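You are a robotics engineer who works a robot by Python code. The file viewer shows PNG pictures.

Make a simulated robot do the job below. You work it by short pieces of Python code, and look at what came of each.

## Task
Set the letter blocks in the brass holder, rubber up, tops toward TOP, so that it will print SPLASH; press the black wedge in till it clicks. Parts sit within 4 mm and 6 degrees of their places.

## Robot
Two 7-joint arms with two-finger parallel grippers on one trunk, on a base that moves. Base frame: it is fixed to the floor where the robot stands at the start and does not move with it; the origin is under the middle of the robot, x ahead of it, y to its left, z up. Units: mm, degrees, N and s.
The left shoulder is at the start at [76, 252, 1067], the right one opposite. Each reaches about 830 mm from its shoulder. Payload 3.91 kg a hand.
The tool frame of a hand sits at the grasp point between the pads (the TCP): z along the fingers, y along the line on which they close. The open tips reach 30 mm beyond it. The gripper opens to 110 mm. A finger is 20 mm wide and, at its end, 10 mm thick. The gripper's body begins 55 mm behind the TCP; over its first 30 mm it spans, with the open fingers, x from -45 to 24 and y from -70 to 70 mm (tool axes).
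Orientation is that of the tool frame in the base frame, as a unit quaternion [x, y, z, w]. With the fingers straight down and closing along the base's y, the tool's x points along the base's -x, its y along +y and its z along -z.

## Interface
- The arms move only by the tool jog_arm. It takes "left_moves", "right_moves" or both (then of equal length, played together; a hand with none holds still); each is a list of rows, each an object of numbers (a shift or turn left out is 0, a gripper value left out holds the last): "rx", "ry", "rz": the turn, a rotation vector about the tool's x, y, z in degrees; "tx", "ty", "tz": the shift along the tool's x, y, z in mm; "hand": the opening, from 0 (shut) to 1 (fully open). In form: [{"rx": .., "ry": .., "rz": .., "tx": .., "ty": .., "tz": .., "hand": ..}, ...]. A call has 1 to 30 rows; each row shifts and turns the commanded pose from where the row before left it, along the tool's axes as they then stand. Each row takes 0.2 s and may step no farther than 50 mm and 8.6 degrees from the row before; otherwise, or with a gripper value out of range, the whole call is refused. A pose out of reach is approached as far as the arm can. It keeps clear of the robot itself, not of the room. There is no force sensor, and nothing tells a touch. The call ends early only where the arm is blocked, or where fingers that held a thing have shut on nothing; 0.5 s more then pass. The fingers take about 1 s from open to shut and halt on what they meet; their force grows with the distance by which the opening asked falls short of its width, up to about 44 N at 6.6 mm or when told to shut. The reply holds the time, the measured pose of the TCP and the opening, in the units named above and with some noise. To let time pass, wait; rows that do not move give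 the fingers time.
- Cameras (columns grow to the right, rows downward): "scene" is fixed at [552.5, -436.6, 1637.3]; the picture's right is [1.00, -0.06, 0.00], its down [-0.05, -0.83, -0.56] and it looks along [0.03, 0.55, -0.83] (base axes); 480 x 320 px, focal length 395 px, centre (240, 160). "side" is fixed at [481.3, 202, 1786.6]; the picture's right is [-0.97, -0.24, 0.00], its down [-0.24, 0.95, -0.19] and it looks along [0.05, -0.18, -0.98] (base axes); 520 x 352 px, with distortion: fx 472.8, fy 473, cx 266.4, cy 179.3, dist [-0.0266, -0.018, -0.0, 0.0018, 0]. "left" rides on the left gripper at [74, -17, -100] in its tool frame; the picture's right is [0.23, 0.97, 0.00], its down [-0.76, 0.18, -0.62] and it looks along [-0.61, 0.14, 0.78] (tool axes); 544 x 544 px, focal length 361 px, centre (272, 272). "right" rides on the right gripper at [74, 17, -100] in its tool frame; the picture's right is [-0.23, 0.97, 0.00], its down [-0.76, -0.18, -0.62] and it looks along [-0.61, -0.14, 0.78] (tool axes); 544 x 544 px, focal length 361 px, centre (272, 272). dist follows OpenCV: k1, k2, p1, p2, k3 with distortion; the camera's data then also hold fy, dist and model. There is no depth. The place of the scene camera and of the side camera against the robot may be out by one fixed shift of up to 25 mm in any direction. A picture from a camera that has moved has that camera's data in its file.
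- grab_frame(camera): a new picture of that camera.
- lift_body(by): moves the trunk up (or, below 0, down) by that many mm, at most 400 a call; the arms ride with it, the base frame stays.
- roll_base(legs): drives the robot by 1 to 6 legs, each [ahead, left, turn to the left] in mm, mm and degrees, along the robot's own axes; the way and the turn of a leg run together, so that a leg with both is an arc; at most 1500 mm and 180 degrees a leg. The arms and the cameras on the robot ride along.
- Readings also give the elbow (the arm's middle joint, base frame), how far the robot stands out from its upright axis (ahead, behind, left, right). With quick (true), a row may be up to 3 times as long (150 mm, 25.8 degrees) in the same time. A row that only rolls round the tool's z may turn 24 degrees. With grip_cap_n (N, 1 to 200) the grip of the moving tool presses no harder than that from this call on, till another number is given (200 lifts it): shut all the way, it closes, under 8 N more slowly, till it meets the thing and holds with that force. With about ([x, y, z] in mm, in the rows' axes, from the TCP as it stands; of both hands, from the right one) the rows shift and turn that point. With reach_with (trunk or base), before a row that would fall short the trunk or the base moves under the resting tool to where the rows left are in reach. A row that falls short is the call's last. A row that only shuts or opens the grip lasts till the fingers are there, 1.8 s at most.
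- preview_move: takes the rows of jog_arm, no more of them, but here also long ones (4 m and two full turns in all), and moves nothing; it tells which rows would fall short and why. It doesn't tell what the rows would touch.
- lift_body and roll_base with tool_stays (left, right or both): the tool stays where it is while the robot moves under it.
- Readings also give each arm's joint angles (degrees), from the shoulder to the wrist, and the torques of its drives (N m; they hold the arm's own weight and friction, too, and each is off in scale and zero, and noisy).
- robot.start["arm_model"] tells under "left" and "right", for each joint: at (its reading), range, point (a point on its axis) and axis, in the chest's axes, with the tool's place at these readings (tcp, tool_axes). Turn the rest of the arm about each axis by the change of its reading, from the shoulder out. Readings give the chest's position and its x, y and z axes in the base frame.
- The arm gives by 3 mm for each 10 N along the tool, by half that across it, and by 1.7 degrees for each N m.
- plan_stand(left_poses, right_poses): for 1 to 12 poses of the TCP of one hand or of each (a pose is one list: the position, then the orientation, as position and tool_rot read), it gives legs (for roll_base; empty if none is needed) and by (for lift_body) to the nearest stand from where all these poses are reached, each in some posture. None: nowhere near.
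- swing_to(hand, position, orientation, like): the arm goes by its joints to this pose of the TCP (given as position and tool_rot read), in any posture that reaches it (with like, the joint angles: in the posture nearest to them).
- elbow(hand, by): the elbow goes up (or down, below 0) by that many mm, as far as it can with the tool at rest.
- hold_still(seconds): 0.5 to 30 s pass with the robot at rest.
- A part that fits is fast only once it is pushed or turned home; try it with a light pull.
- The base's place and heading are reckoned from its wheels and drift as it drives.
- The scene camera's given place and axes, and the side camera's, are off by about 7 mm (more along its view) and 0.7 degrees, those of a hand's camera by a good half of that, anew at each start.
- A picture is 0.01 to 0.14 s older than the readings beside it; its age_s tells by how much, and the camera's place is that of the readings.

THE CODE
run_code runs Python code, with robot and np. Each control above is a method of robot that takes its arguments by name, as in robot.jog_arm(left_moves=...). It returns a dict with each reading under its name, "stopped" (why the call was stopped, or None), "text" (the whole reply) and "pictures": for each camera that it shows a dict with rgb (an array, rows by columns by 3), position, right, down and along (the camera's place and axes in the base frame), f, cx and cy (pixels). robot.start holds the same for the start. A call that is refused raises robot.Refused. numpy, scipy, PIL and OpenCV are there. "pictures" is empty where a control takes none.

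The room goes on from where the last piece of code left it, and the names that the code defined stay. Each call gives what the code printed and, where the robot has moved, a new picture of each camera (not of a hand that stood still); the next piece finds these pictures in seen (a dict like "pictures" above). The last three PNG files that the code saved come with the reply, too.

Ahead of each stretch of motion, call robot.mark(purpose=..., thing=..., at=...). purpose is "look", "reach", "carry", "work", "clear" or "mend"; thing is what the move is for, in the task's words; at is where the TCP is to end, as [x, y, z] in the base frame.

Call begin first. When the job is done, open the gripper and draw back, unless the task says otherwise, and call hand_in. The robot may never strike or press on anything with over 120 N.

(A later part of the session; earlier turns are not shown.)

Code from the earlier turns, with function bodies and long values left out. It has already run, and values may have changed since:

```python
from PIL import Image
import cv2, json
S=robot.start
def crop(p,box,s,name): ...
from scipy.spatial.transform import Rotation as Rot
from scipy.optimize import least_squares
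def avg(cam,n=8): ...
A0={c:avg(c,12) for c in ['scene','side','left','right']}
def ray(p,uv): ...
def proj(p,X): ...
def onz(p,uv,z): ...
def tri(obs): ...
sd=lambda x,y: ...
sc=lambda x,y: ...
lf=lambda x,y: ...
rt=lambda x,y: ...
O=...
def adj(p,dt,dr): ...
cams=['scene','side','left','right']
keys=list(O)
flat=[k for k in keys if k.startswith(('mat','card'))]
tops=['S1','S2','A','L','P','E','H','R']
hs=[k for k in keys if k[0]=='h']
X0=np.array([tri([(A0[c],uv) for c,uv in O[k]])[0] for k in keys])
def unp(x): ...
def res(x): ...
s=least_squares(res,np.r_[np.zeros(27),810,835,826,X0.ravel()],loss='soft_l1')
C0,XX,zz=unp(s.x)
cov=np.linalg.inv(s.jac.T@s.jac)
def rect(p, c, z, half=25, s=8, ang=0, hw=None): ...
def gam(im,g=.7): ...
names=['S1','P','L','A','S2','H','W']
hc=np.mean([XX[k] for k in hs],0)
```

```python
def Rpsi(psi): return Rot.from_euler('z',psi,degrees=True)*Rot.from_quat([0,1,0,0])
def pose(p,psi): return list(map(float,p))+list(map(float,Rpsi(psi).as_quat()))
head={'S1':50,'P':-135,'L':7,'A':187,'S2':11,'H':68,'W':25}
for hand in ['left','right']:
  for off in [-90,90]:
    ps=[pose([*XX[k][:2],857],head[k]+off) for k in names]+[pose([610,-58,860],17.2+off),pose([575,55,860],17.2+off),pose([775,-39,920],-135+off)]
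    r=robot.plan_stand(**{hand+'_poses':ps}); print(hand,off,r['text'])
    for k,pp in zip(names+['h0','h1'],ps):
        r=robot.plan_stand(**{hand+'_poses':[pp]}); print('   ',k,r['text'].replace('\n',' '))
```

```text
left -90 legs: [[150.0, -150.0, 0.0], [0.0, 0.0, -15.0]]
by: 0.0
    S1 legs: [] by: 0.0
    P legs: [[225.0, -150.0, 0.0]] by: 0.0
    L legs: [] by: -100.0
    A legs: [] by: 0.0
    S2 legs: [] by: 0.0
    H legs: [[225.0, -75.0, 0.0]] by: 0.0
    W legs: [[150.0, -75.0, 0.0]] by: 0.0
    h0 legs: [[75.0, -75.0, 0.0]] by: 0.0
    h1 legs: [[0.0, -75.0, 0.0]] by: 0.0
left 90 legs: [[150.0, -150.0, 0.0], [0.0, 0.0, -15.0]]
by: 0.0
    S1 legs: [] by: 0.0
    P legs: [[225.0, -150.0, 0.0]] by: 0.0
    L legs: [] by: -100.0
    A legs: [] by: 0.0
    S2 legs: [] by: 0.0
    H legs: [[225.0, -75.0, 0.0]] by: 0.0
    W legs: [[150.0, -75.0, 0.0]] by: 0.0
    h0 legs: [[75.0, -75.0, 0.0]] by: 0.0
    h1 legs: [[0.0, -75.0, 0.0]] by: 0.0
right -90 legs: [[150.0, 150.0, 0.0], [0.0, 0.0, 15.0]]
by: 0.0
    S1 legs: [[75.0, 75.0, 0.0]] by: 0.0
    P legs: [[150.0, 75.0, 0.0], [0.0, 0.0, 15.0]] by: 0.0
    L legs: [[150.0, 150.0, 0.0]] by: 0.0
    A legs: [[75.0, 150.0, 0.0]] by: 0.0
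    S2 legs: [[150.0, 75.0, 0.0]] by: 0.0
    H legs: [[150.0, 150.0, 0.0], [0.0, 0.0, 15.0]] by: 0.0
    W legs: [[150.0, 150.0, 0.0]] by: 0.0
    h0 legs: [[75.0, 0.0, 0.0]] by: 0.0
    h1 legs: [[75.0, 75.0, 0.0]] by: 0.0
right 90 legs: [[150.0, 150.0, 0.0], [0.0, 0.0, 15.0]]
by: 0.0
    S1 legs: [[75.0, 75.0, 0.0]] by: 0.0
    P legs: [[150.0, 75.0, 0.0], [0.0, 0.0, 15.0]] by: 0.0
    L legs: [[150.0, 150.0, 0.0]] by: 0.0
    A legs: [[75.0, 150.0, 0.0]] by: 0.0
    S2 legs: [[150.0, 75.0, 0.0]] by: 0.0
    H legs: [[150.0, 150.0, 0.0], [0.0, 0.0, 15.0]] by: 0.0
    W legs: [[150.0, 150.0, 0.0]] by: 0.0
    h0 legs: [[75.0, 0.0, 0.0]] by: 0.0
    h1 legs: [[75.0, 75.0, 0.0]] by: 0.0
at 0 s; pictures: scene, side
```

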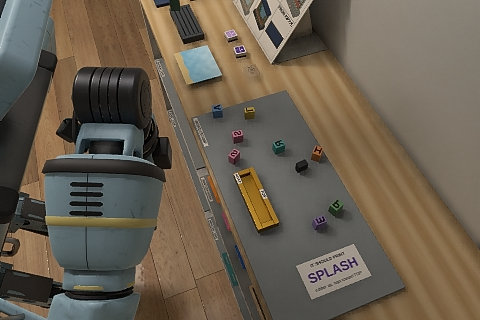

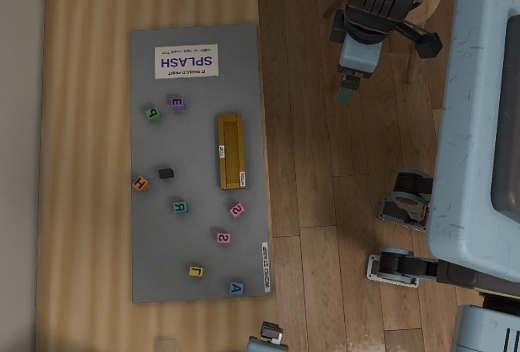

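```python
AM=S['arm_model']
def fk(hand,q):
    m=AM[hand]; R=np.eye(3); t=np.zeros(3); pts=[]
    for i in range(7):
        p=np.array(m['point'][i]); a=np.array(m['axis'][i]); a=a/np.linalg.norm(a)
        pts.append(R@p+t)
        Ri=Rot.from_rotvec(a*np.radians(q[i]-m['at'][i])).as_matrix()
        t=R@(p-Ri@p)+t; R=R@Ri
    return R@np.array(m['tcp'])+t, R@np.array(m['tool_axes']).T, np.array(pts)
CH0=np.array(S['chest position']); CA0=np.array(S['chest axes']).T
p,R,pts=fk('right',AM['right']['at']); print(CH0+CA0@p,CA0@R,(CH0+pts@CA0.T))
def chest(bx,by,h):
    Rz=Rot.from_euler('z',h,degrees=True).as_matrix(); return Rz@CH0+[bx,by,0],Rz@CA0
def ik(hand,P,Rm,q0,ch,w=.02):
    rg=np.array(AM[hand]['range'])
    def f(q):
        p,R,_=fk(hand,q)
        return np.r_[ch[0]+ch[1]@p-P,5*np.degrees(Rot.from_matrix(Rm.T@ch[1]@R).as_rotvec()),w*(q-q0)*[1,1,1,1,1,1,.1]]
    s=least_squares(f,np.clip(q0,rg[:,0]+.1,rg[:,1]-.1),bounds=(rg[:,0],rg[:,1])); return s.x,np.linalg.norm(s.fun[:6])
for st in [(190,170,17),(170,200,17)]:
    ch=chest(*st); q=np.array(AM['right']['at']); p,R,_=fk('right',q); p=ch[0]+ch[1]@p; print(st,p)
    for k in names+['h0','h1']:
        T={'h0':np.array([610,-58,860.]),'h1':np.array([575,55,860.])}.get(k); 
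        if T is None: T=np.r_[XX[k][:2],857]
        qq=q.copy()
        for t in np.linspace(0,1,8)[1:]:
            qq,e=ik('right',p+(T-p)*t,Rpsi(17).as_matrix(),qq,ch)
        print(k,qq,round(e,1),(ch[0]+ch[1]@fk('right',qq)[2][3]))
print(onz(C0['scene'],(272,65),807),onz(C0['scene'],(232,0),807),onz(C0['scene'],(328,50),807),onz(C0['scene'],(175,10),807))
crop(A0['scene'],(120,0,360,110),5,'a.png')
```

```text
[ 412.16 -126.2  1122.73] [[-1.  0.  0.]
 [ 0.  1.  0.]
 [-0.  0. -1.]] [[  75.37 -181.6  1068.21]
 [  75.37 -251.6  1068.21]
 [ 157.67 -301.7  1094.28]
 [ 359.4  -394.9  1170.41]
 [ 394.2  -314.4  1223.9 ]
 [ 412.19 -126.2  1312.76]
 [ 412.14 -126.2  1257.73]]
(190, 170, 17) [ 621.05  169.82 1122.73]
S1 [110.41  44.75 -83.01 140.99 -96.1   95.59 -84.56] 0.0 [ 639.73 -178.47 1020.22]
P [ 111.51   65.07  -80.38  104.49  -94.22   91.19 -141.  ] 0.0 [ 578.23 -276.93 1042.79]
L [114.89  21.72 -86.29 113.56 -95.61  93.6  -88.56] 0.0 [ 667.65  -46.78 1030.62]
A [115.1   14.05 -88.07 122.25 -95.51  93.77 -72.1 ] 0.0 [ 664.29   -2.18 1029.67]
S2 [112.57  33.42 -84.83 130.96 -95.96  95.09 -83.08] 0.0 [ 659.95 -114.99 1022.82]
H [ 113.63   44.38  -82.44  101.65  -95.49   92.85 -123.26] 0.0 [ 642.76 -175.83 1034.57]
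W [ 112.07   52.4   -81.51  114.18  -95.25   93.01 -118.8 ] 0.0 [ 621.59 -217.92 1033.59]
h0 [ 108.23   83.92  -79.84  140.23  -93.62   88.85 -123.79] 0.0 [ 492.68 -343.32 1058.01]
h1 [109.1   59.37 -80.36 142.93 -95.13  94.29 -97.19] 0.0 [ 597.82 -252.08 1029.64]
(170, 200, 17) [ 601.05  199.82 1122.73]
S1 [109.64  52.31 -81.7  140.97 -95.91  94.87 -92.14] 0.0 [ 600.24 -187.96 1023.98]
P [ 111.65   66.54  -80.33   99.4   -94.     90.84 -147.52] 0.0 [ 552.47 -253.09 1044.58]
L [114.27  27.56 -85.35 115.36 -95.72  93.87 -92.67] 0.0 [ 645.92  -50.86 1029.22]
A [114.25  20.7  -87.   125.42 -95.75  94.38 -75.69] 0.0 [ 647.08  -10.94 1026.51]
S2 [111.8   40.2  -83.61 131.98 -95.92  95.01 -88.92] 0.0 [ 629.71 -123.37 1023.22]
H [ 113.47   47.64  -81.99   99.26  -95.38   92.59 -128.9 ] 0.0 [ 615.11 -163.21 1035.92]
W [ 111.89   56.13  -81.08  111.65  -95.02   92.54 -125.03] 0.0 [ 590.17 -206.29 1035.99]
h0 [ 108.77   87.85  -80.49  135.75  -92.98   87.78 -132.09] 0.0 [ 452.8  -323.22 1063.44]
h1 [ 108.74   66.29  -79.69  141.2   -94.75   92.95 -105.69] 0.0 [ 552.16 -252.46 1036.62]
[682.59 451.95 807.  ] [579.14 782.46 807.  ] [862.57 505.95 807.  ] [383.44 740.77 807.  ]
at 0 s; pictures: a.png
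```

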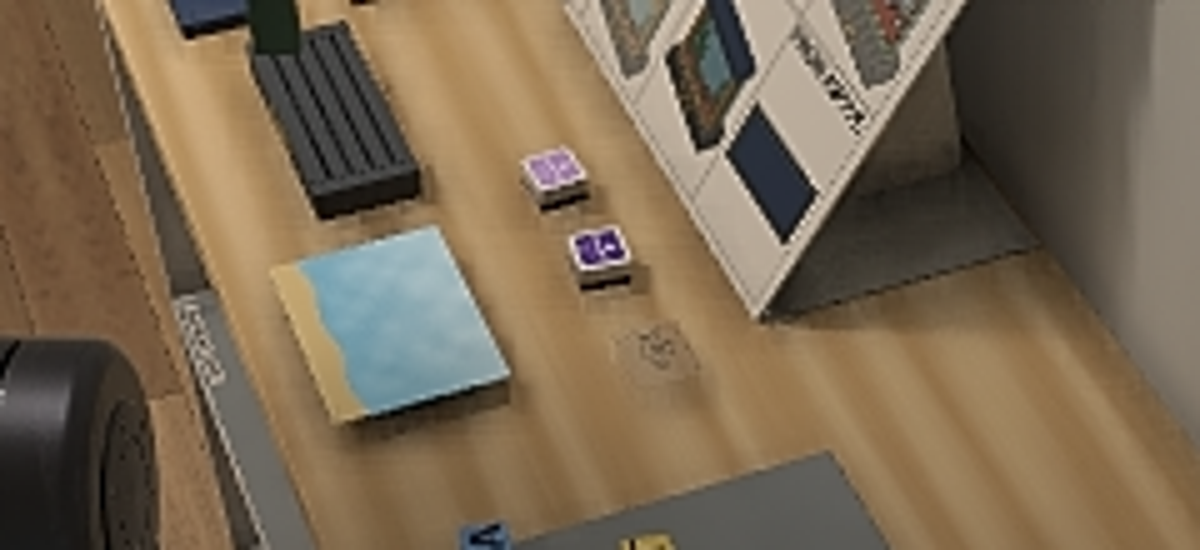

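```python
robot.mark(purpose='reach',thing='letter block S',at=[550,115,1120])
r=robot.roll_base(legs=[[135,115,15]]); print(r['text'])
last=r
```

```text
time: 2.0
left_position: [459.2, 582.8, 1157.6]
left_tool_rot: [-0.129, 0.992, 0.0, 0.0]
left_gripper_width: 110.0
left_joint angles: [13.5, 132.4, 40.0, 96.2, 131.6, -97.9, 31.1]
left_joint torques: [11.03, 8.76, 6.55, -4.62, 0.02, -0.04, -0.09]
left_elbow: [163.6, 646.3, 1286.2]
right_position: [550.1, 114.8, 1121.7]
right_tool_rot: [-0.129, 0.992, 0.0, 0.0]
right_gripper_width: 110.0
right_joint angles: [139.5, 30.2, -66.8, 105.7, -64.5, 115.2, -95.4]
right_joint torques: [16.56, 0.1, 9.75, -2.02, -0.03, 0.32, 0.28]
right_elbow: [568.3, -158.3, 1167.7]
trunk travel left (down, up): [-330.0, 185.0]
robot x, y, heading: [116.7, 133.9, 14.9]
stands out: [495.0, 310.0, 566.0, 466.0]
chest position: [177.2, 148.1, 1077.4]
chest axes: [[0.8201, 0.2161, -0.5298], [-0.2551, 0.9669, -0.0005], [0.5122, 0.1355, 0.8481]]
at 2 s; pictures: scene, right, left, side
```

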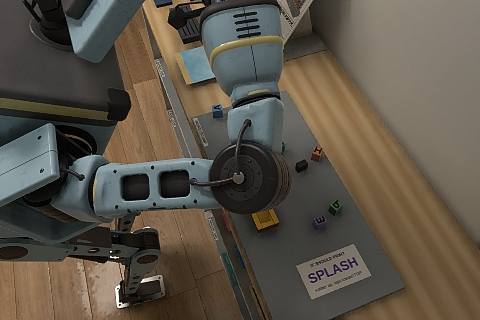

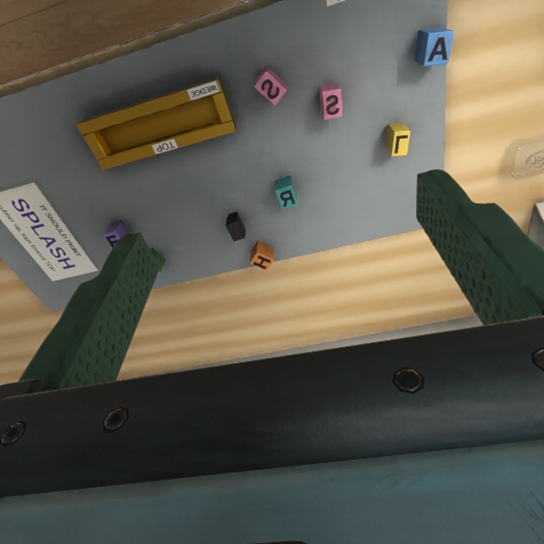

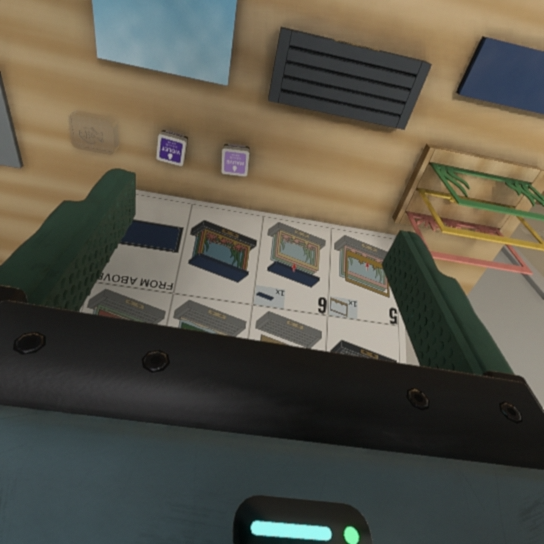

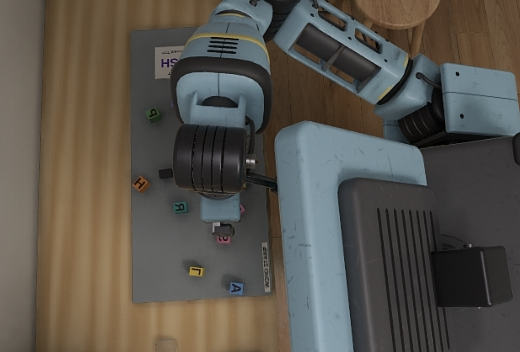

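```python
r=robot.grab_frame(camera='right'); print(r.keys()); print(r['text'])
ps=[robot.grab_frame(camera='right') for _ in range(6)]
for q in ps: print(q['pictures']['right']['position'],np.array(q['pictures']['right']['along'])*100,q.get('right_position'),q.get('right_tool_rot'))
```

```text
dict_keys(['stopped', 'text', 'taken', 'pictures'])
taken
[ 473.6  112.9 1220.1] [ 62.28   1.92 -78.21] None None
[ 473.6  112.9 1220.1] [ 62.28   1.92 -78.21] None None
[ 473.6  112.9 1220.1] [ 62.28   1.92 -78.21] None None
[ 473.6  112.9 1220.1] [ 62.28   1.92 -78.21] None None
[ 473.6  112.9 1220.1] [ 62.28   1.92 -78.21] None None
[ 473.6  112.9 1220.1] [ 62.28   1.92 -78.21] None None
at 2 s; pictures: none, as the robot has not moved
```

```python
from scipy.interpolate import PchipInterpolator
V={}
V['v1']=avg('right',8)
print(seen['right']['position'],last['pictures']['right']['position'])
cur={'p':np.array([549.6,114.8,1121.2]),'R':Rpsi(14.85),'psi':14.85,'w':110.}
def mkrows(poses,c=None):
    c=c or cur; p,R=c['p'].copy(),c['R']; rows=[]
    for P,Rn,w in poses:
        t=R.inv().apply(P-p); rv=(R.inv()*Rn).as_rotvec(degrees=True)
        row=dict(zip(['tx','ty','tz','rx','ry','rz'],map(float,np.r_[t,rv])))
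        if w is not None: row['hand']=float(np.clip(w/110,0,1))
        rows.append(row); p,R=np.array(P,float),Rn
    return rows
def prev(wps):
    poses=[]; p,psi=cur['p'],cur['psi']
    for P,ps in wps:
        n=int(np.ceil(max(abs(ps-psi)/60,1)))
        for i in range(1,n+1): poses.append((p+(np.array(P)-p)*i/n,Rpsi(psi+(ps-psi)*i/n),None))
        p,psi=np.array(P,float),ps
    r=robot.preview_move(right_moves=mkrows(poses)); return r
r=prev([([550,116,858],-40),([610,-58,900],-73),([775,-39,900],-225),([775,-39,858],-225),([604,-40,900],-73),([599,254,858],-83),([513,266,858],-83),([593,0,900],-253),([593,0,860],-253)])
print(r.keys(),r['text'])
```

```text
Traceback (most recent call last):
  File "code10", line 5, in <module>
    print(seen['right']['position'],last['pictures']['right']['position'])
                                    ~~~~~~~~~~~~~~~~^^^^^^^^^
KeyError: 'right'
at 2 s; pictures: none, as the robot has not moved
```

```python
cur={'p':np.array([549.6,114.8,1121.2]),'R':Rpsi(14.85),'psi':14.85,'w':110.}
def mkrows(poses,c=None):
    c=c or cur; p,R=c['p'].copy(),c['R']; rows=[]
    for P,Rn,w in poses:
        t=R.inv().apply(P-p); rv=(R.inv()*Rn).as_rotvec(degrees=True)
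        row=dict(zip(['tx','ty','tz','rx','ry','rz'],map(float,np.r_[t,rv])))
        if w is not None: row['hand']=float(np.clip(w/110,0,1))
        rows.append(row); p,R=np.array(P,float),Rn
    return rows
def prev(wps):
    poses=[]; p,psi=cur['p'],cur['psi']
    for P,ps in wps:
        n=int(np.ceil(max(abs(ps-psi)/60,1)))
        for i in range(1,n+1): poses.append((p+(np.array(P)-p)*i/n,Rpsi(psi+(ps-psi)*i/n),None))
        p,psi=np.array(P,float),ps
    r=robot.preview_move(right_moves=mkrows(poses)); return r
r=prev([([550,116,858],-40),([610,-58,900],-73),([775,-39,900],-225),([775,-39,858],-225),([604,-40,900],-73),([599,254,858],-83),([513,266,858],-83),([593,0,900],-253),([593,0,860],-253)])
print(r.keys(),r['text'])
```

```text
dict_keys(['stopped', 'text', 'every row is in reach', 'pictures']) every row is in reach
at 2 s; pictures: scene, side
```

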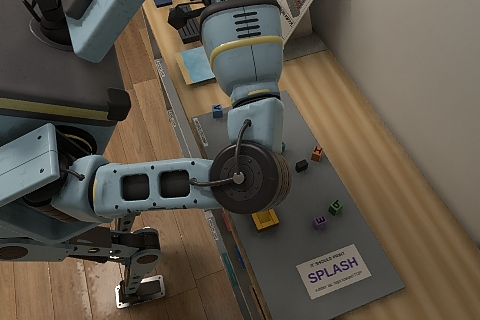

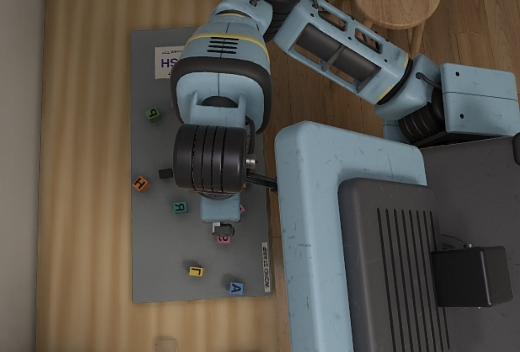

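```python
LOG=[]
def path(wps,psi=None,w=None,step=40,rstep=8.3,rad=25,trange=(0,1),wrange=(0,.7),nmin=1):
    # polyline with rounded corners; the turn is spread over trange of its length
    pts=[cur['p'].copy()]+[np.array(x,float) for x in wps]; D=[pts[0]]
    for i in range(1,len(pts)-1):
        a,b,c=pts[i-1],pts[i],pts[i+1]; la,lc=np.linalg.norm(b-a),np.linalg.norm(c-b)
        ra,rc=min(rad,la*.45),min(rad,lc*.45); s,e=b+(a-b)/la*ra,b+(c-b)/lc*rc
        D+=[(1-t)**2*s+2*t*(1-t)*b+t*t*e for t in np.linspace(0,1,12)]
    D=np.array(D+[pts[-1]]); L=np.r_[0,np.cumsum(np.linalg.norm(np.diff(D,axis=0),axis=1))]+np.arange(len(D))*1e-9
    f=np.linspace(0,1,801); Q=np.stack([np.interp(f*L[-1],L,D[:,k]) for k in range(3)],1)
    psi=cur['psi'] if psi is None else psi
    PS=cur['psi']+(psi-cur['psi'])*np.clip((f-trange[0])/(trange[1]-trange[0]),0,1)
    dist=np.minimum(f,1-f)*L[-1]; sp=np.minimum(step,step*.35+dist*.6)[1:]
    c=np.r_[0,np.cumsum(np.maximum(np.linalg.norm(np.diff(Q,axis=0),axis=1)/sp,np.abs(np.diff(PS))/rstep))]+f*1e-9
    n=max(nmin,int(np.ceil(c[-1]))); out=[]
    for i in range(1,n+1):
        g=np.interp(c[-1]*i/n,c,f)
        ww=None if w is None else (w if i/n>=wrange[0] else None)
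        out.append((np.array([np.interp(g,f,Q[:,k]) for k in range(3)]),float(np.interp(g,f,PS)),ww))
    return out
def Rcmd(psi): return Rpsi(psi)
def run(out,**kw):
    global last
    for i in range(0,len(out),30):
        ch=out[i:i+30]
        r=robot.jog_arm(right_moves=mkrows([(p,Rcmd(ps),w) for p,ps,w in ch]),**kw); last=r
        cur['p'],cur['psi'],cur['R']=np.array(ch[-1][0],float),ch[-1][1],Rcmd(ch[-1][1])
        for _,_,w in ch:
            if w is not None: cur['w']=w
        e=(Rot.from_quat(r['right_tool_rot'])*cur['R'].inv()).as_rotvec(degrees=True)
        LOG.append((dict(cur),r))
        print('t',r['time'],'rows',len(ch),'stopped',r['stopped'],'cmd',cur['p'],round(cur['psi'],1),'err',np.array(r['right_position'])-cur['p'],e,'w',r['right_gripper_width'],'\n   q',r['right_joint angles'],'tau',r['right_joint torques'],'chest',r['chest position'])
        if r['stopped']: print(r['text']); raise RuntimeError('stopped')
    return r
def snap(name,n=6):
    p=avg('right',n); p['cmd']=dict(cur); p['read']={k:v for k,v in last.items() if k!='pictures'}; V[name]=p; return p
V['v1']['cmd']=dict(cur); V['v1']['read']={k:v for k,v in last.items() if k!='pictures'}
print(onz(V['v1'],(270.5,90),838.6))
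robot.mark(purpose='reach',thing='letter block S',at=[550,116,858])
run(path([[550,116,950]],psi=-40,w=50)); snap('v2')
```

```text
[553.26 114.19 838.6 ]
t 4.1 rows 8 stopped None cmd [550. 116. 950.] -40.0 err [1.1 0.2 0.1] [-0.04 -0.11 -0.35] w 50.5 
   q [134.8, 37.0, -90.7, 121.0, -77.7, 90.7, -40.9] tau [16.78, 0.01, 10.67, -1.12, 0.08, 0.34, 0.22] chest [177.2, 147.7, 1077.6]
at 4 s; pictures: scene, right, side
```

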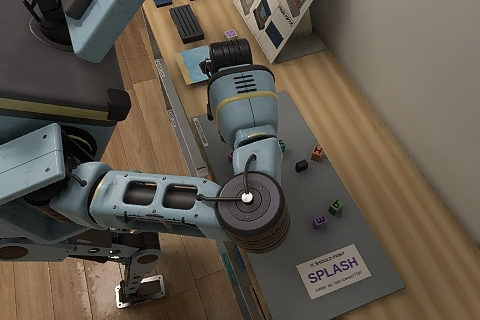

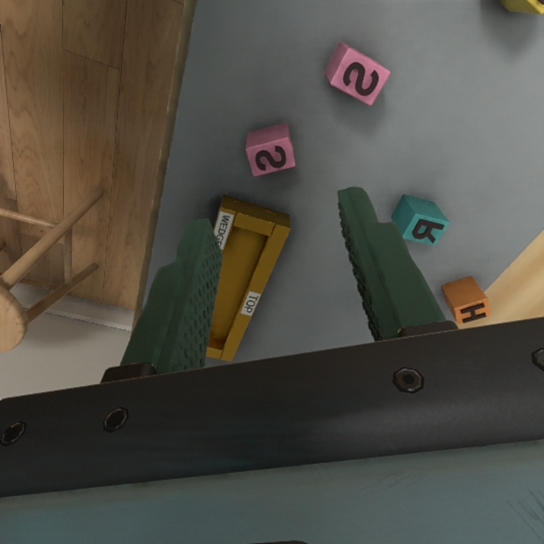

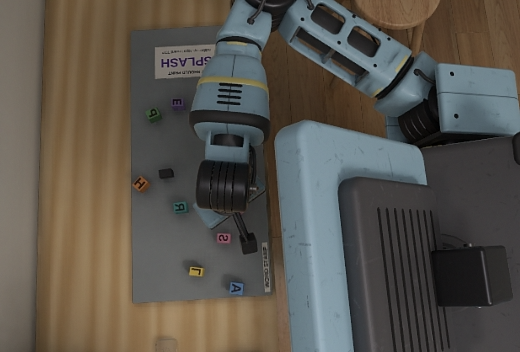

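```python
def cropg(p,box,s,name,g=.7,grid=10):
    im=cv2.resize(gam(p['rgb'],g)[box[1]:box[3],box[0]:box[2]],None,fx=s,fy=s,interpolation=cv2.INTER_CUBIC)
    Image.fromarray(im).save(name); return im
cropg(V['v2'],(170,30,410,270),5,'a.png')
cropg(V['v1'],(70,55,350,275),5,'b.png')
p=V['v2']
c1=onz(p,(271.5,157.5),838.6); c2=onz(p,(360,78),838.6); print(c1,c2)
Image.fromarray(gam(np.hstack([rect(p,c1,838.6,20,14,50),rect(p,c2,838.6,20,14,11)]))).save('c.png')
print({k:v for k,v in p.items() if k not in('rgb','read')})
```

```text
[553.57 110.05 838.6 ] [565.61 171.68 838.6 ]
{'position': array([ 505.8,  174.6, 1049.6]), 'right': array([0.8 , 0.59, 0.  ]), 'down': array([ 0.47, -0.63,  0.62]), 'along': array([ 0.37, -0.5 , -0.78]), 'f': 361.1, 'cx': 272.0, 'cy': 272.0, 'age_s': 0.075, 'cmd': {'p': array([550., 116., 950.]), 'R': Rotation.from_matrix(array([[-0.77,  0.64,  0.  ],
                            [ 0.64,  0.77,  0.  ],
                            [ 0.  ,  0.  , -1.  ]])), 'psi': -40.0, 'w': 50}}
at 4 s; pictures: a.png, b.png, c.png
```

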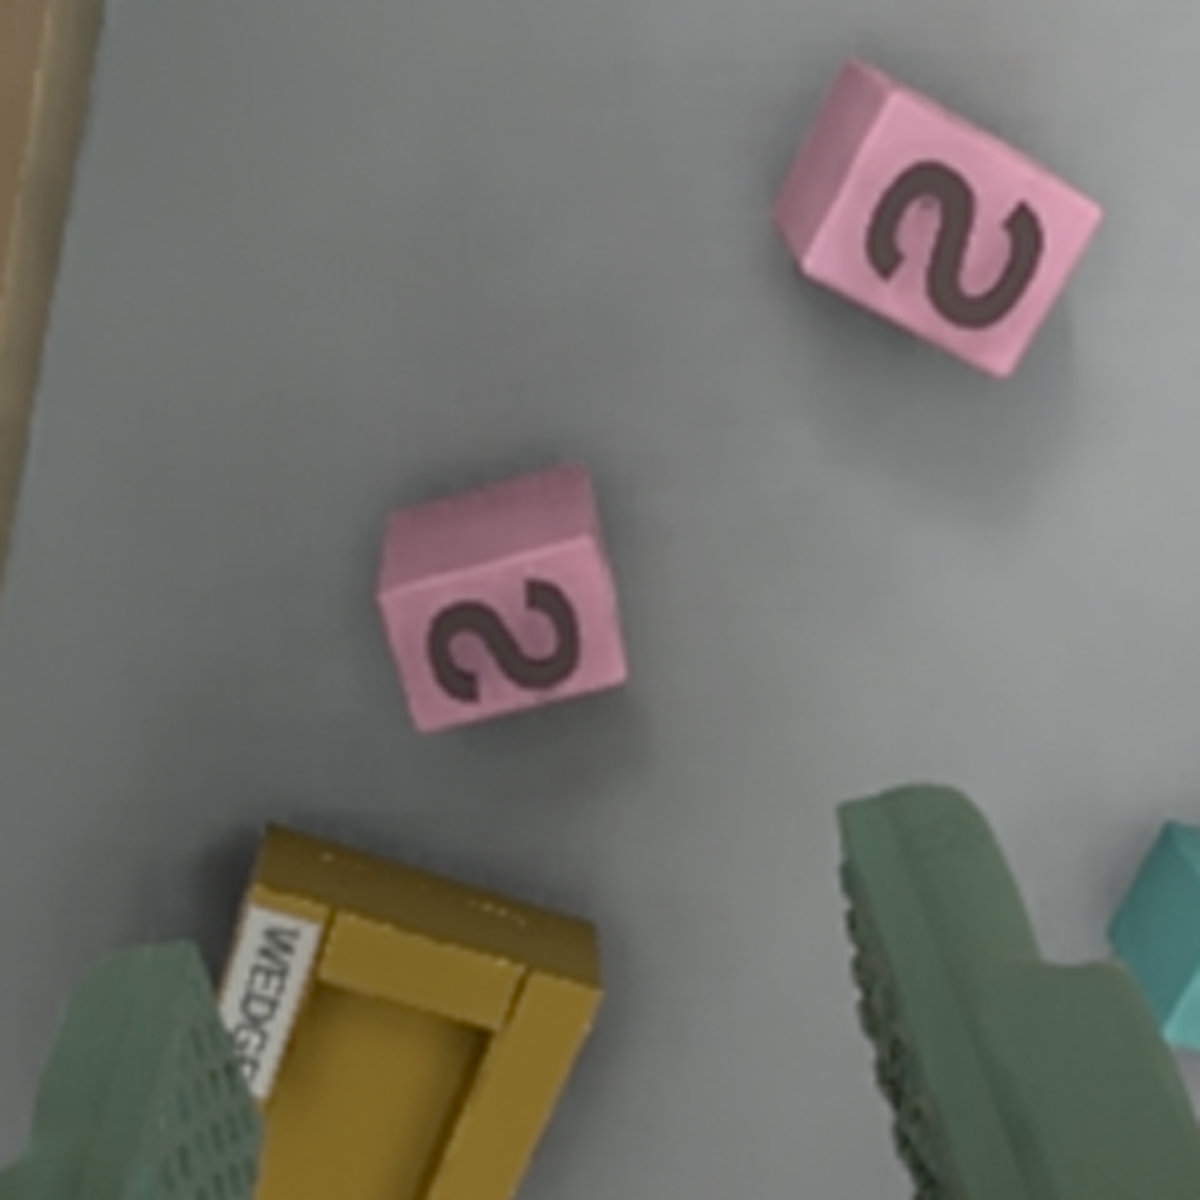

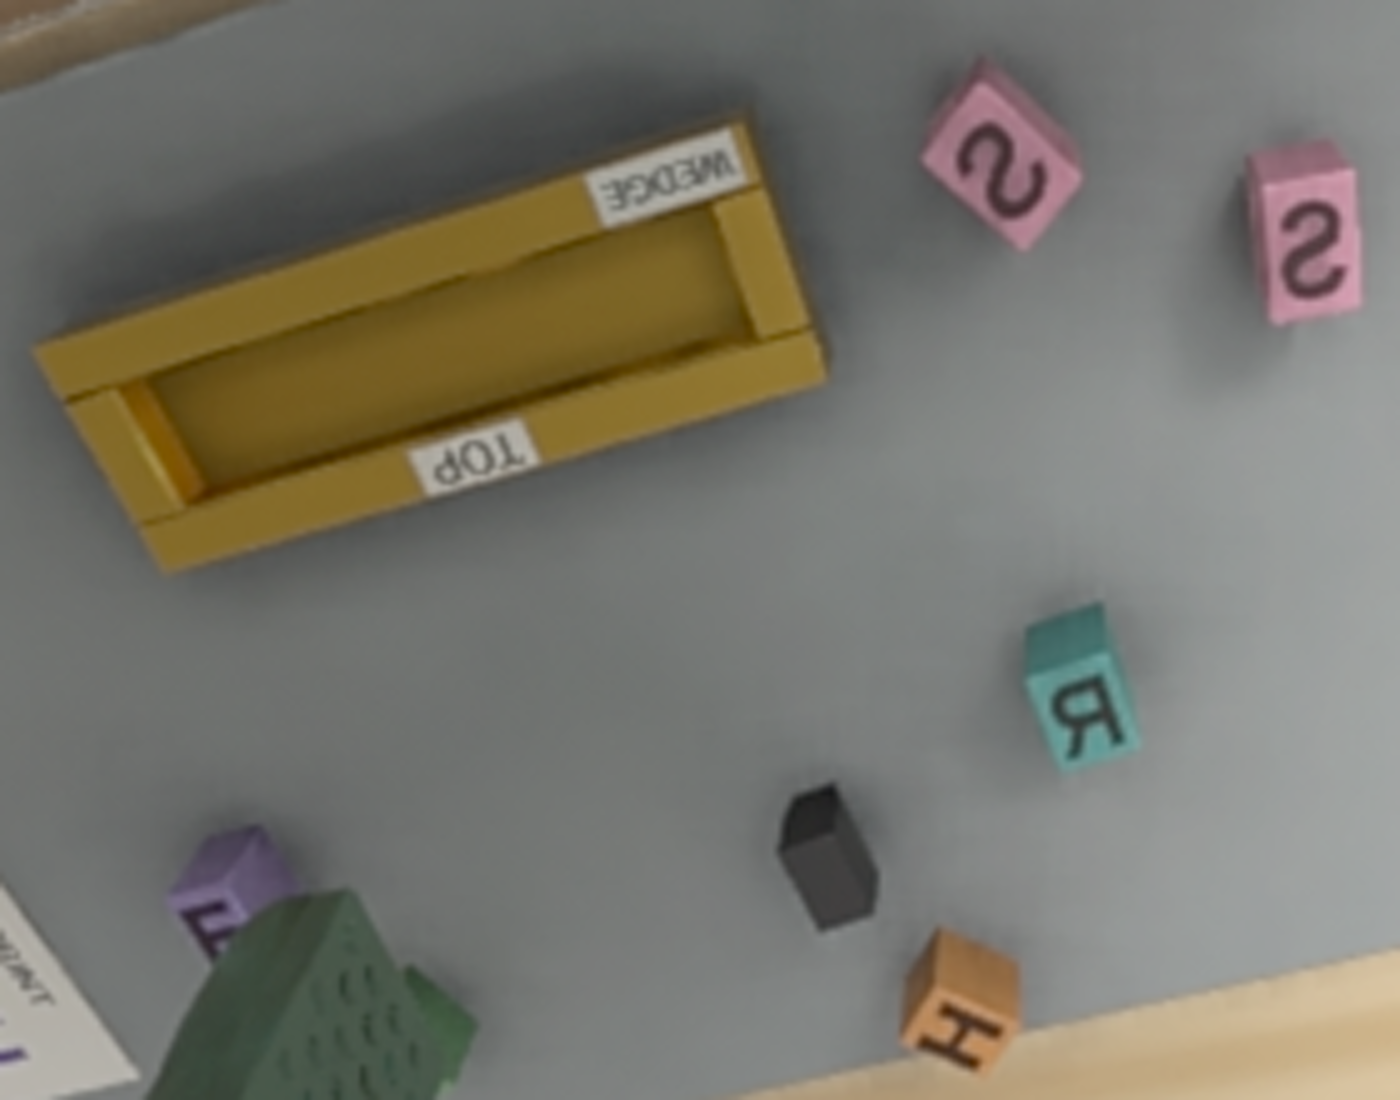

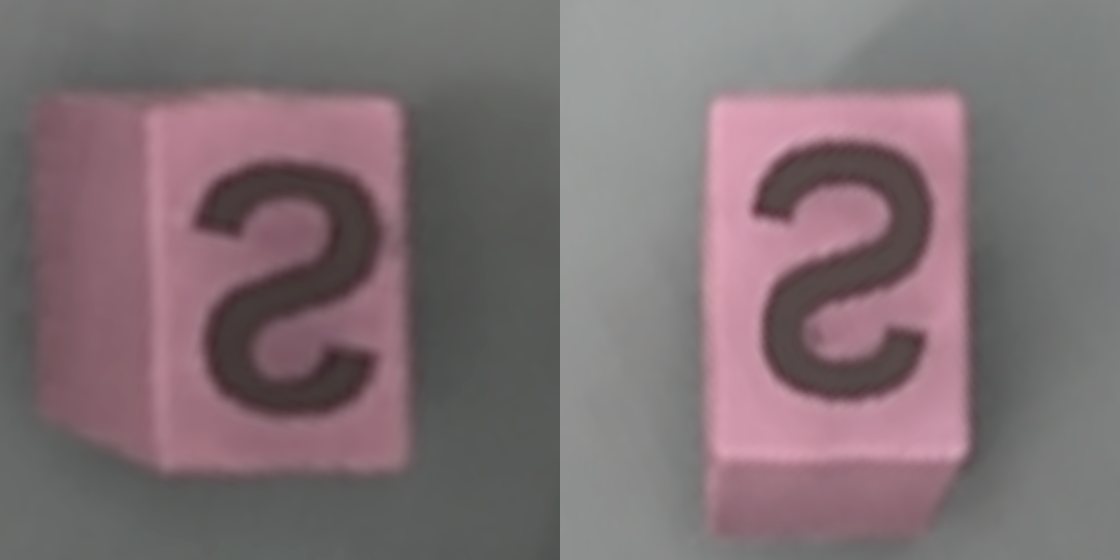

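```python
cropg(V['v1'],(100,215,180,295),7,'a.png',.6); a=np.array(Image.open('a.png'))
cropg(V['v1'],(395,155,475,235),7,'a.png',.6); b=np.array(Image.open('a.png'))
cropg(V['v2'],(165,205,245,285),7,'a.png',.6); c=np.array(Image.open('a.png'))
cropg(V['v2'],(315,170,395,250),7,'a.png',.6); d=np.array(Image.open('a.png'))
Image.fromarray(np.vstack([np.hstack([a,b]),np.hstack([c,d])])).save('a.png')
for p,rd in [(A0['right'],S),(V['v1'],V['v1']['read']),(V['v2'],V['v2']['read'])]:
    R=Rot.from_quat(rd['right_tool_rot']).inv()
    print(R.apply(p['position']-np.array(rd['right_position'])),np.round(R.apply([p['right'],p['down'],p['along']])*100,2).tolist())
print(last['pictures'].keys()); 
if 'right' in last['pictures']: print(last['pictures']['right']['position'],seen['right']['position'],last['right_position'])
```

```text
[  73.53   15.55 -100.35] [[-22.52, 97.44, -0.05], [-76.08, -17.62, -62.45], [-60.85, -14.02, 78.1]]
[ 74.44  17.73 -98.4 ] [[-22.7, 97.39, -0.11], [-76.16, -17.82, -62.31], [-60.7, -14.07, 78.21]]
[ 72.15  15.25 -99.63] [[-22.77, 97.37, -0.04], [-76.38, -17.88, -62.02], [-60.4, -14.09, 78.44]]
dict_keys([])
at 4 s; pictures: a.png
```

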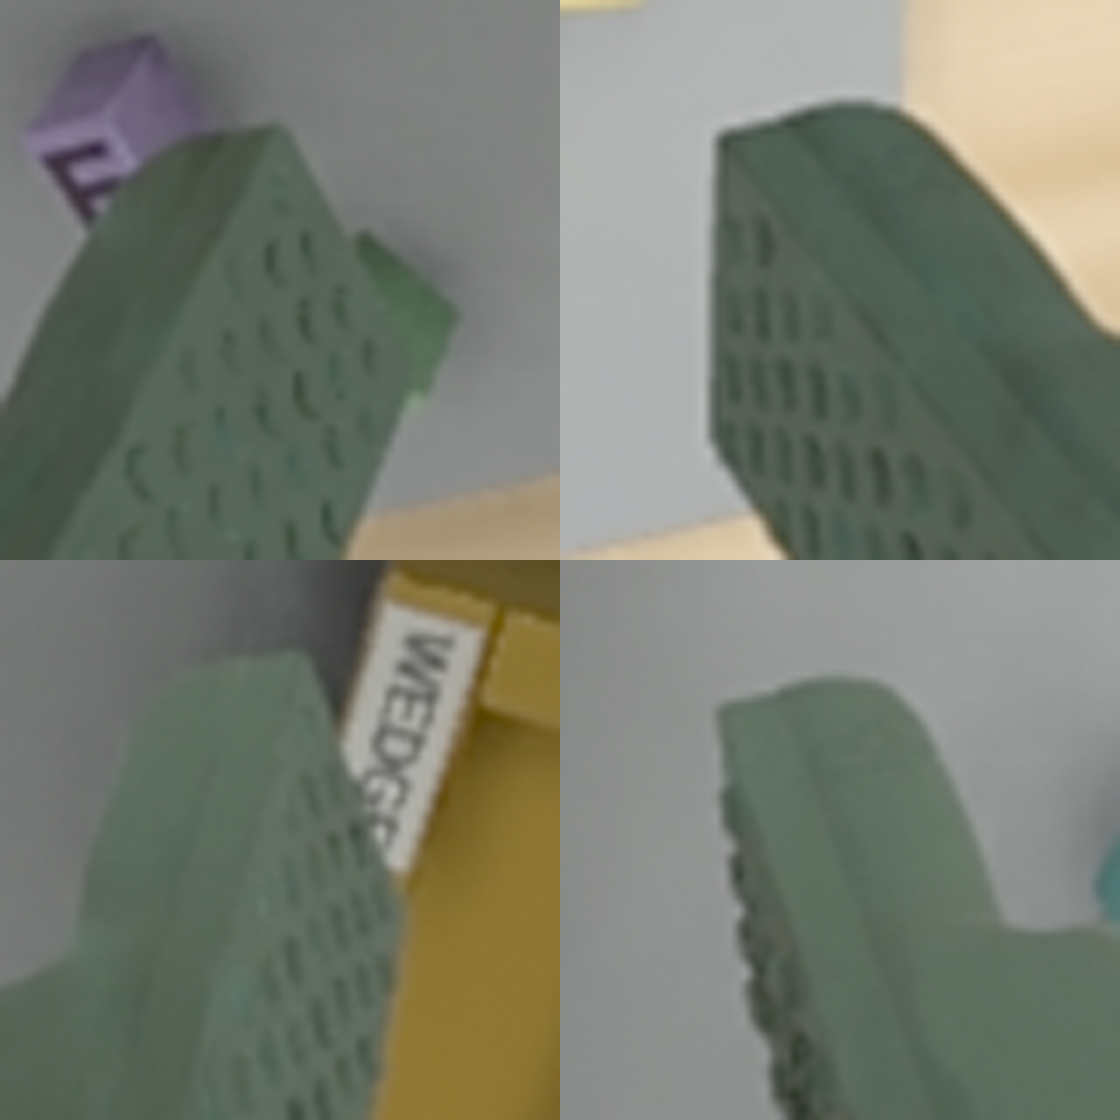

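```python
MR0=np.array([[-.2271,.9739,0],[-.7617,-.1777,-.623],[-.6067,-.1414,.7822]]).T
MR0=Rot.from_matrix(MR0).as_matrix(); MT0=np.array([74,17,-100.])
rv=lambda d: cv2.Rodrigues(np.radians(np.array(d,float)))[0]
def camfrom(P,R,m,base=None):
    M=R@rv(m[3:6])@MR0
    q={'position':P+R@(MT0+m[:3]),'right':M[:,0],'down':M[:,1],'along':M[:,2],'f':361.1,'cx':272.,'cy':272.}
    if base is not None: q['rgb']=base['rgb']
    return q
def readpose(v):
    Rc=Rot.from_matrix(np.array([v['right'],v['down'],v['along']]).T@MR0.T); Pc=v['position']-Rc.apply(MT0)
    Rr=Rot.from_quat(v['read']['right_tool_rot']); Pr=np.array(v['read']['right_position'])
    return (Pc+Pr)/2, Rot.concatenate([Rc,Rr]).mean().as_matrix()
FING=[(110,-1,1,(140.4,232.3)),(110,-1,-1,(159.4,269.6)),(110,1,1,(417.4,174.3)),(110,1,-1,(416.3,217.6)),(50,-1,1,(208.6,217.9)),(50,-1,-1,(223.4,255.7)),(50,1,1,(337.4,190.9))]
# parameters: name -> [value, prior mean, prior sd]
PAR={}
def par(n,v,sd): PAR[n]=[np.array(v,float),np.array(v,float),np.ones(len(v))*sd]
par('m',np.zeros(6),np.array([2.5,2.5,2.5,.3,.3,.3])); par('f',[10,30,50],np.array([1,.5,.5]))
par('hold',[596,-6,826,17.2,78.5,25.5,67.5,13.7,17,13],20) # x y ztop ang halfL halfW innerL innerW height depth
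par('blk',[837,13,28],20)
for k,w in zip(['S1','S2','R','H','W','P','L','A'],[18,18,20,21,14,18,16,21]): par(k,[XX[k][0]+3,XX[k][1]-4,head.get(k,20),w/2],20)
def uvec(a): a=np.radians(a); return np.array([np.cos(a),np.sin(a),0]),np.array([-np.sin(a),np.cos(a),0])
def hpt(x,su,sv,inner=0,low=0):
    h=x['hold']; u,v=uvec(h[3]); return h[:3]+u*su*h[7 if inner else 5]+v*sv*h[6 if inner else 4]-np.array([0,0,low*h[9 if inner else 8]])
def bpt(x,k,su,sv,low=0):
    b=x[k]; u,v=uvec(b[2]); return np.array([b[0],b[1],x['blk'][0]-low*x['blk'][2]])+u*su*x['blk'][1]+v*sv*b[3]
OBS=[]
def addview(n): par(n,np.zeros(6),np.array([.5,.5,.5,.1,.1,.1])); V[n]['rp']=readpose(V[n])
def vpose(x,n): P,R=V[n]['rp']; return P+x[n][:3],rv(x[n][3:])@R
def vcam(x,n): return camfrom(*vpose(x,n),x['m'],V[n])
def ob(n,org,s,lst,sd=.4):
    for f,a,(px,py) in lst: OBS.append((n,f,a,np.array([org[0]+px/s,org[1]+py/s]),sd))
addview('v1');addview('v2')
ob('v1',(70,55),5,[(hpt,(-1,-1),(32,347)),(hpt,(1,-1),(166,574)),(hpt,(1,1),(826,378)),(hpt,(-1,1),(744,120)),
(hpt,(-1,-1,1),(112,389)),(hpt,(1,-1,1),(184,509)),(hpt,(1,1,1),(757,340)),(hpt,(-1,1,1),(712,203)),(hpt,(1,-1,1,1),(206,489)),(hpt,(-1,1,0,1),(748,105)),
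(bpt,('S1',-1,1),(977,78)),(bpt,('S1',1,1),(1084,178)),(bpt,('S1',1,-1),(1027,252)),(bpt,('S1',-1,-1),(920,158)),(bpt,('S1',-1,1,1),(985,54)),
(bpt,('S2',-1,-1),(1259,183)),(bpt,('S2',-1,1),(1356,166)),(bpt,('S2',1,1),(1363,310)),(bpt,('S2',1,-1),(1273,326)),
(bpt,('R',-1,-1),(1026,678)),(bpt,('R',-1,1),(1111,649)),(bpt,('R',1,1),(1140,748)),(bpt,('R',1,-1),(1061,775)),
(bpt,('H',-1,1),(936,980)),(bpt,('H',1,1),(1020,1013)),(bpt,('H',1,-1),(984,1077)),(bpt,('H',-1,-1),(901,1045)),
(bpt,('W',-1,-1),(780,850)),(bpt,('W',-1,1),(835,833)),(bpt,('W',1,1),(874,913)),(bpt,('W',1,-1),(822,932))])
ob('v2',(170,30),5,[(bpt,('S1',-1,1),(378,595)),(bpt,('S1',1,1),(592,536)),(bpt,('S1',1,-1),(628,682)),(bpt,('S1',-1,-1),(420,734)),(bpt,('S1',-1,1,1),(392,513)),(bpt,('S1',1,1,1),(582,461)),
(bpt,('S2',-1,1),(895,86)),(bpt,('S2',1,1),(1104,212)),(bpt,('S2',1,-1),(1006,379)),(bpt,('S2',-1,-1),(801,268)),(bpt,('S2',-1,1,1),(852,56)),(bpt,('S2',-1,-1,1),(773,218)),
(hpt,(-1,1),(250,883)),(hpt,(1,1),(603,988)),(hpt,(1,1,1),(499,1031)),(hpt,(-1,1,1),(318,980)),(hpt,(-1,1,0,1),(270,824)),(hpt,(1,1,0,1),(595,922))])
EXTRA=[]
def solve(free=None,verbose=True):
    free=free or list(PAR); base={k:v[0] for k,v in PAR.items()}
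    idx=np.cumsum([0]+[len(PAR[k][0]) for k in free])
    def un(z):
        x=dict(base); x.update({k:z[idx[i]:idx[i+1]] for i,k in enumerate(free)}); return x
    def f(z):
        x=un(z); r=[(x[k]-PAR[k][1])/PAR[k][2] for k in free]
        c=camfrom(np.zeros(3),np.eye(3),x['m'])
        for w,sy,sx,uv in FING: r.append((proj(c,[sx*x['f'][0],sy*(w if w==110 else x['f'][2])/2,x['f'][1]])[0]-uv)/.5)
        cs={}
        for n,fn,a,uv,sd in OBS:
            if n not in cs: cs[n]=vcam(x,n)
            r.append((proj(cs[n],fn(x,*a))[0]-uv)/sd)
        r.append([(x['hold'][2]-x['hold'][8]-x['blk'][0]+x['blk'][2])/.3])
        for e in EXTRA: r.append(e(x))
        return np.concatenate(r)
    s=least_squares(f,np.concatenate([PAR[k][0] for k in free]),loss='soft_l1',f_scale=2)
    x=un(s.x); sd=np.sqrt(np.diag(np.linalg.inv(s.jac.T@s.jac)))
    for i,k in enumerate(free):
        PAR[k][0]=x[k].copy()
        if verbose: print(k,x[k],'+-',sd[idx[i]:idx[i+1]])
    print('cost',s.cost,len(s.fun)); return x
X=solve()
```

```text
m [-0.07 -1.43  3.88 -0.03  0.25  0.1 ] +- [0.44 0.48 0.6  0.15 0.18 0.13]
f [ 9.48 29.88 51.03] +- [0.1  0.5  0.26]
hold [593.7   -7.05 826.67  17.28  78.78  25.24  67.3   13.5   18.37  13.67] +- [0.85 1.22 1.92 0.18 0.47 0.2  0.42 0.17 0.6  1.09]
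blk [837.17  12.78  28.82] +- [1.91 0.11 0.68]
S1 [550.97 111.29  51.35   8.85] +- [0.67 0.67 0.38 0.12]
S2 [563.54 172.62  11.28   8.91] +- [0.73 0.58 0.32 0.1 ]
R [664.73 133.16  20.45   9.99] +- [1.18 0.76 0.89 0.25]
H [756.18 105.5   66.    11.56] +- [1.69 1.   1.1  0.35]
W [712.2   72.43  21.6    7.21] +- [1.45 0.99 1.08 0.27]
P [ 777.76  -43.04 -135.      9.  ] +- [20. 20. 20. 20.]
L [601.89 249.62   7.     8.  ] +- [20. 20. 20. 20.]
A [516.29 262.4  187.    10.5 ] +- [20. 20. 20. 20.]
v1 [ 0.19 -0.31 -0.07 -0.05 -0.02  0.  ] +- [0.47 0.49 0.5  0.1  0.09 0.09]
v2 [-0.18  0.32  0.07  0.02  0.01 -0.  ] +- [0.46 0.49 0.49 0.1  0.1  0.09]
cost 43.68828917171457 179
at 4 s; pictures: none, as the robot has not moved
```

```python
robot.mark(purpose='reach',thing='letter block S',at=[563.5,172.6,856])
run(path([[563.3,172.6,882]],psi=-78.6,w=44)); snap('v3')
cropg(V['v3'],(180,120,400,340),5,'a.png')
```

```text
t 5.5 rows 5 stopped None cmd [563.3 172.6 882. ] -78.6 err [ 2.5 -0.1  0.2] [-0.02  0.16 -0.04] w 43.3 
   q [129.4, 27.0, -97.4, 112.4, -85.4, 83.8, -1.8] tau [17.94, 1.65, 11.26, -0.14, -0.09, 0.18, 0.18] chest [177.4, 147.8, 1077.1]
at 5 s; pictures: scene, right, side, a.png
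```

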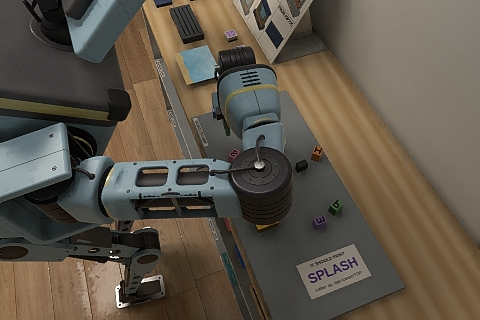

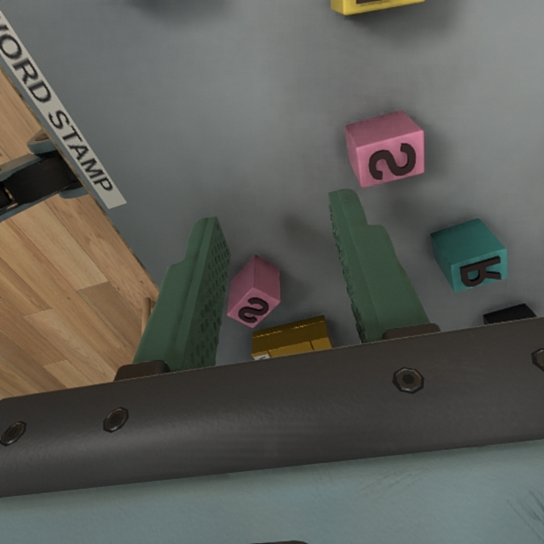

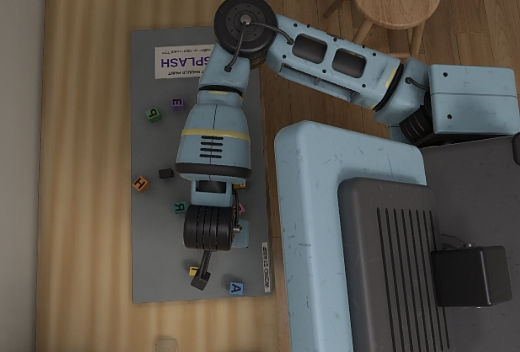

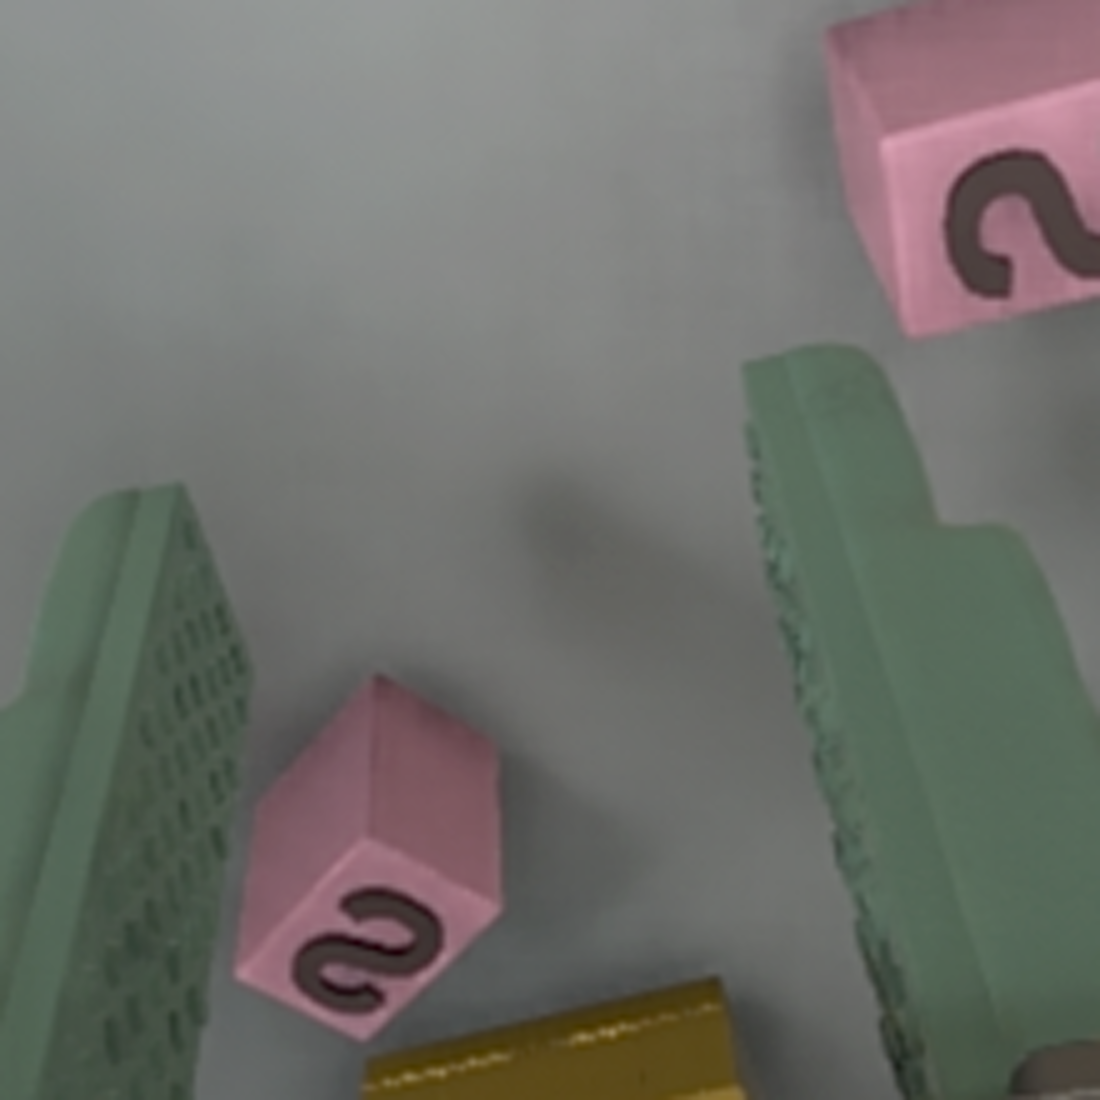

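```python
addview('v3'); X={k:v[0] for k,v in PAR.items()}
def overlay(c,x,box,s,name,blocks=(),hold=True,extra=()):
    im=cv2.resize(gam(c['rgb'])[box[1]:box[3],box[0]:box[2]],None,fx=s,fy=s,interpolation=cv2.INTER_CUBIC)
    def poly(P,col):
        if np.min((np.array(P)-c['position'])@c['along'])<10: return
        uv=(proj(c,P)-box[:2])*s-.5; cv2.polylines(im,[np.round(uv*16).astype(np.int32)],True,col,1,cv2.LINE_AA,4)
    sq=[(-1,-1),(1,-1),(1,1),(-1,1)]
    for k in blocks: poly([bpt(x,k,*a) for a in sq],(255,0,0))
    if hold: poly([hpt(x,*a) for a in sq],(0,0,255)); poly([hpt(x,*a,1) for a in sq],(0,0,255))
    for P in extra: poly(P,(0,255,0))
    Image.fromarray(im).save(name)
c=vcam(X,'v3'); overlay(c,X,(0,0,544,400),2.5,'a.png',['S1','S2','R','L','A','W'])
cropg(V['v3'],(330,95,530,335),5,'b.png')
print(onz(c,(391,158),837.2))
s1=avg('side'); Image.fromarray(np.hstack([cv2.resize(gam(q['rgb'])[80:310,120:290],None,fx=4,fy=4,interpolation=cv2.INTER_CUBIC) for q in (A0['side'],s1)])).save('c.png')
```

```text
[611.88 192.28 837.2 ]
at 5 s; pictures: a.png, b.png, c.png
```

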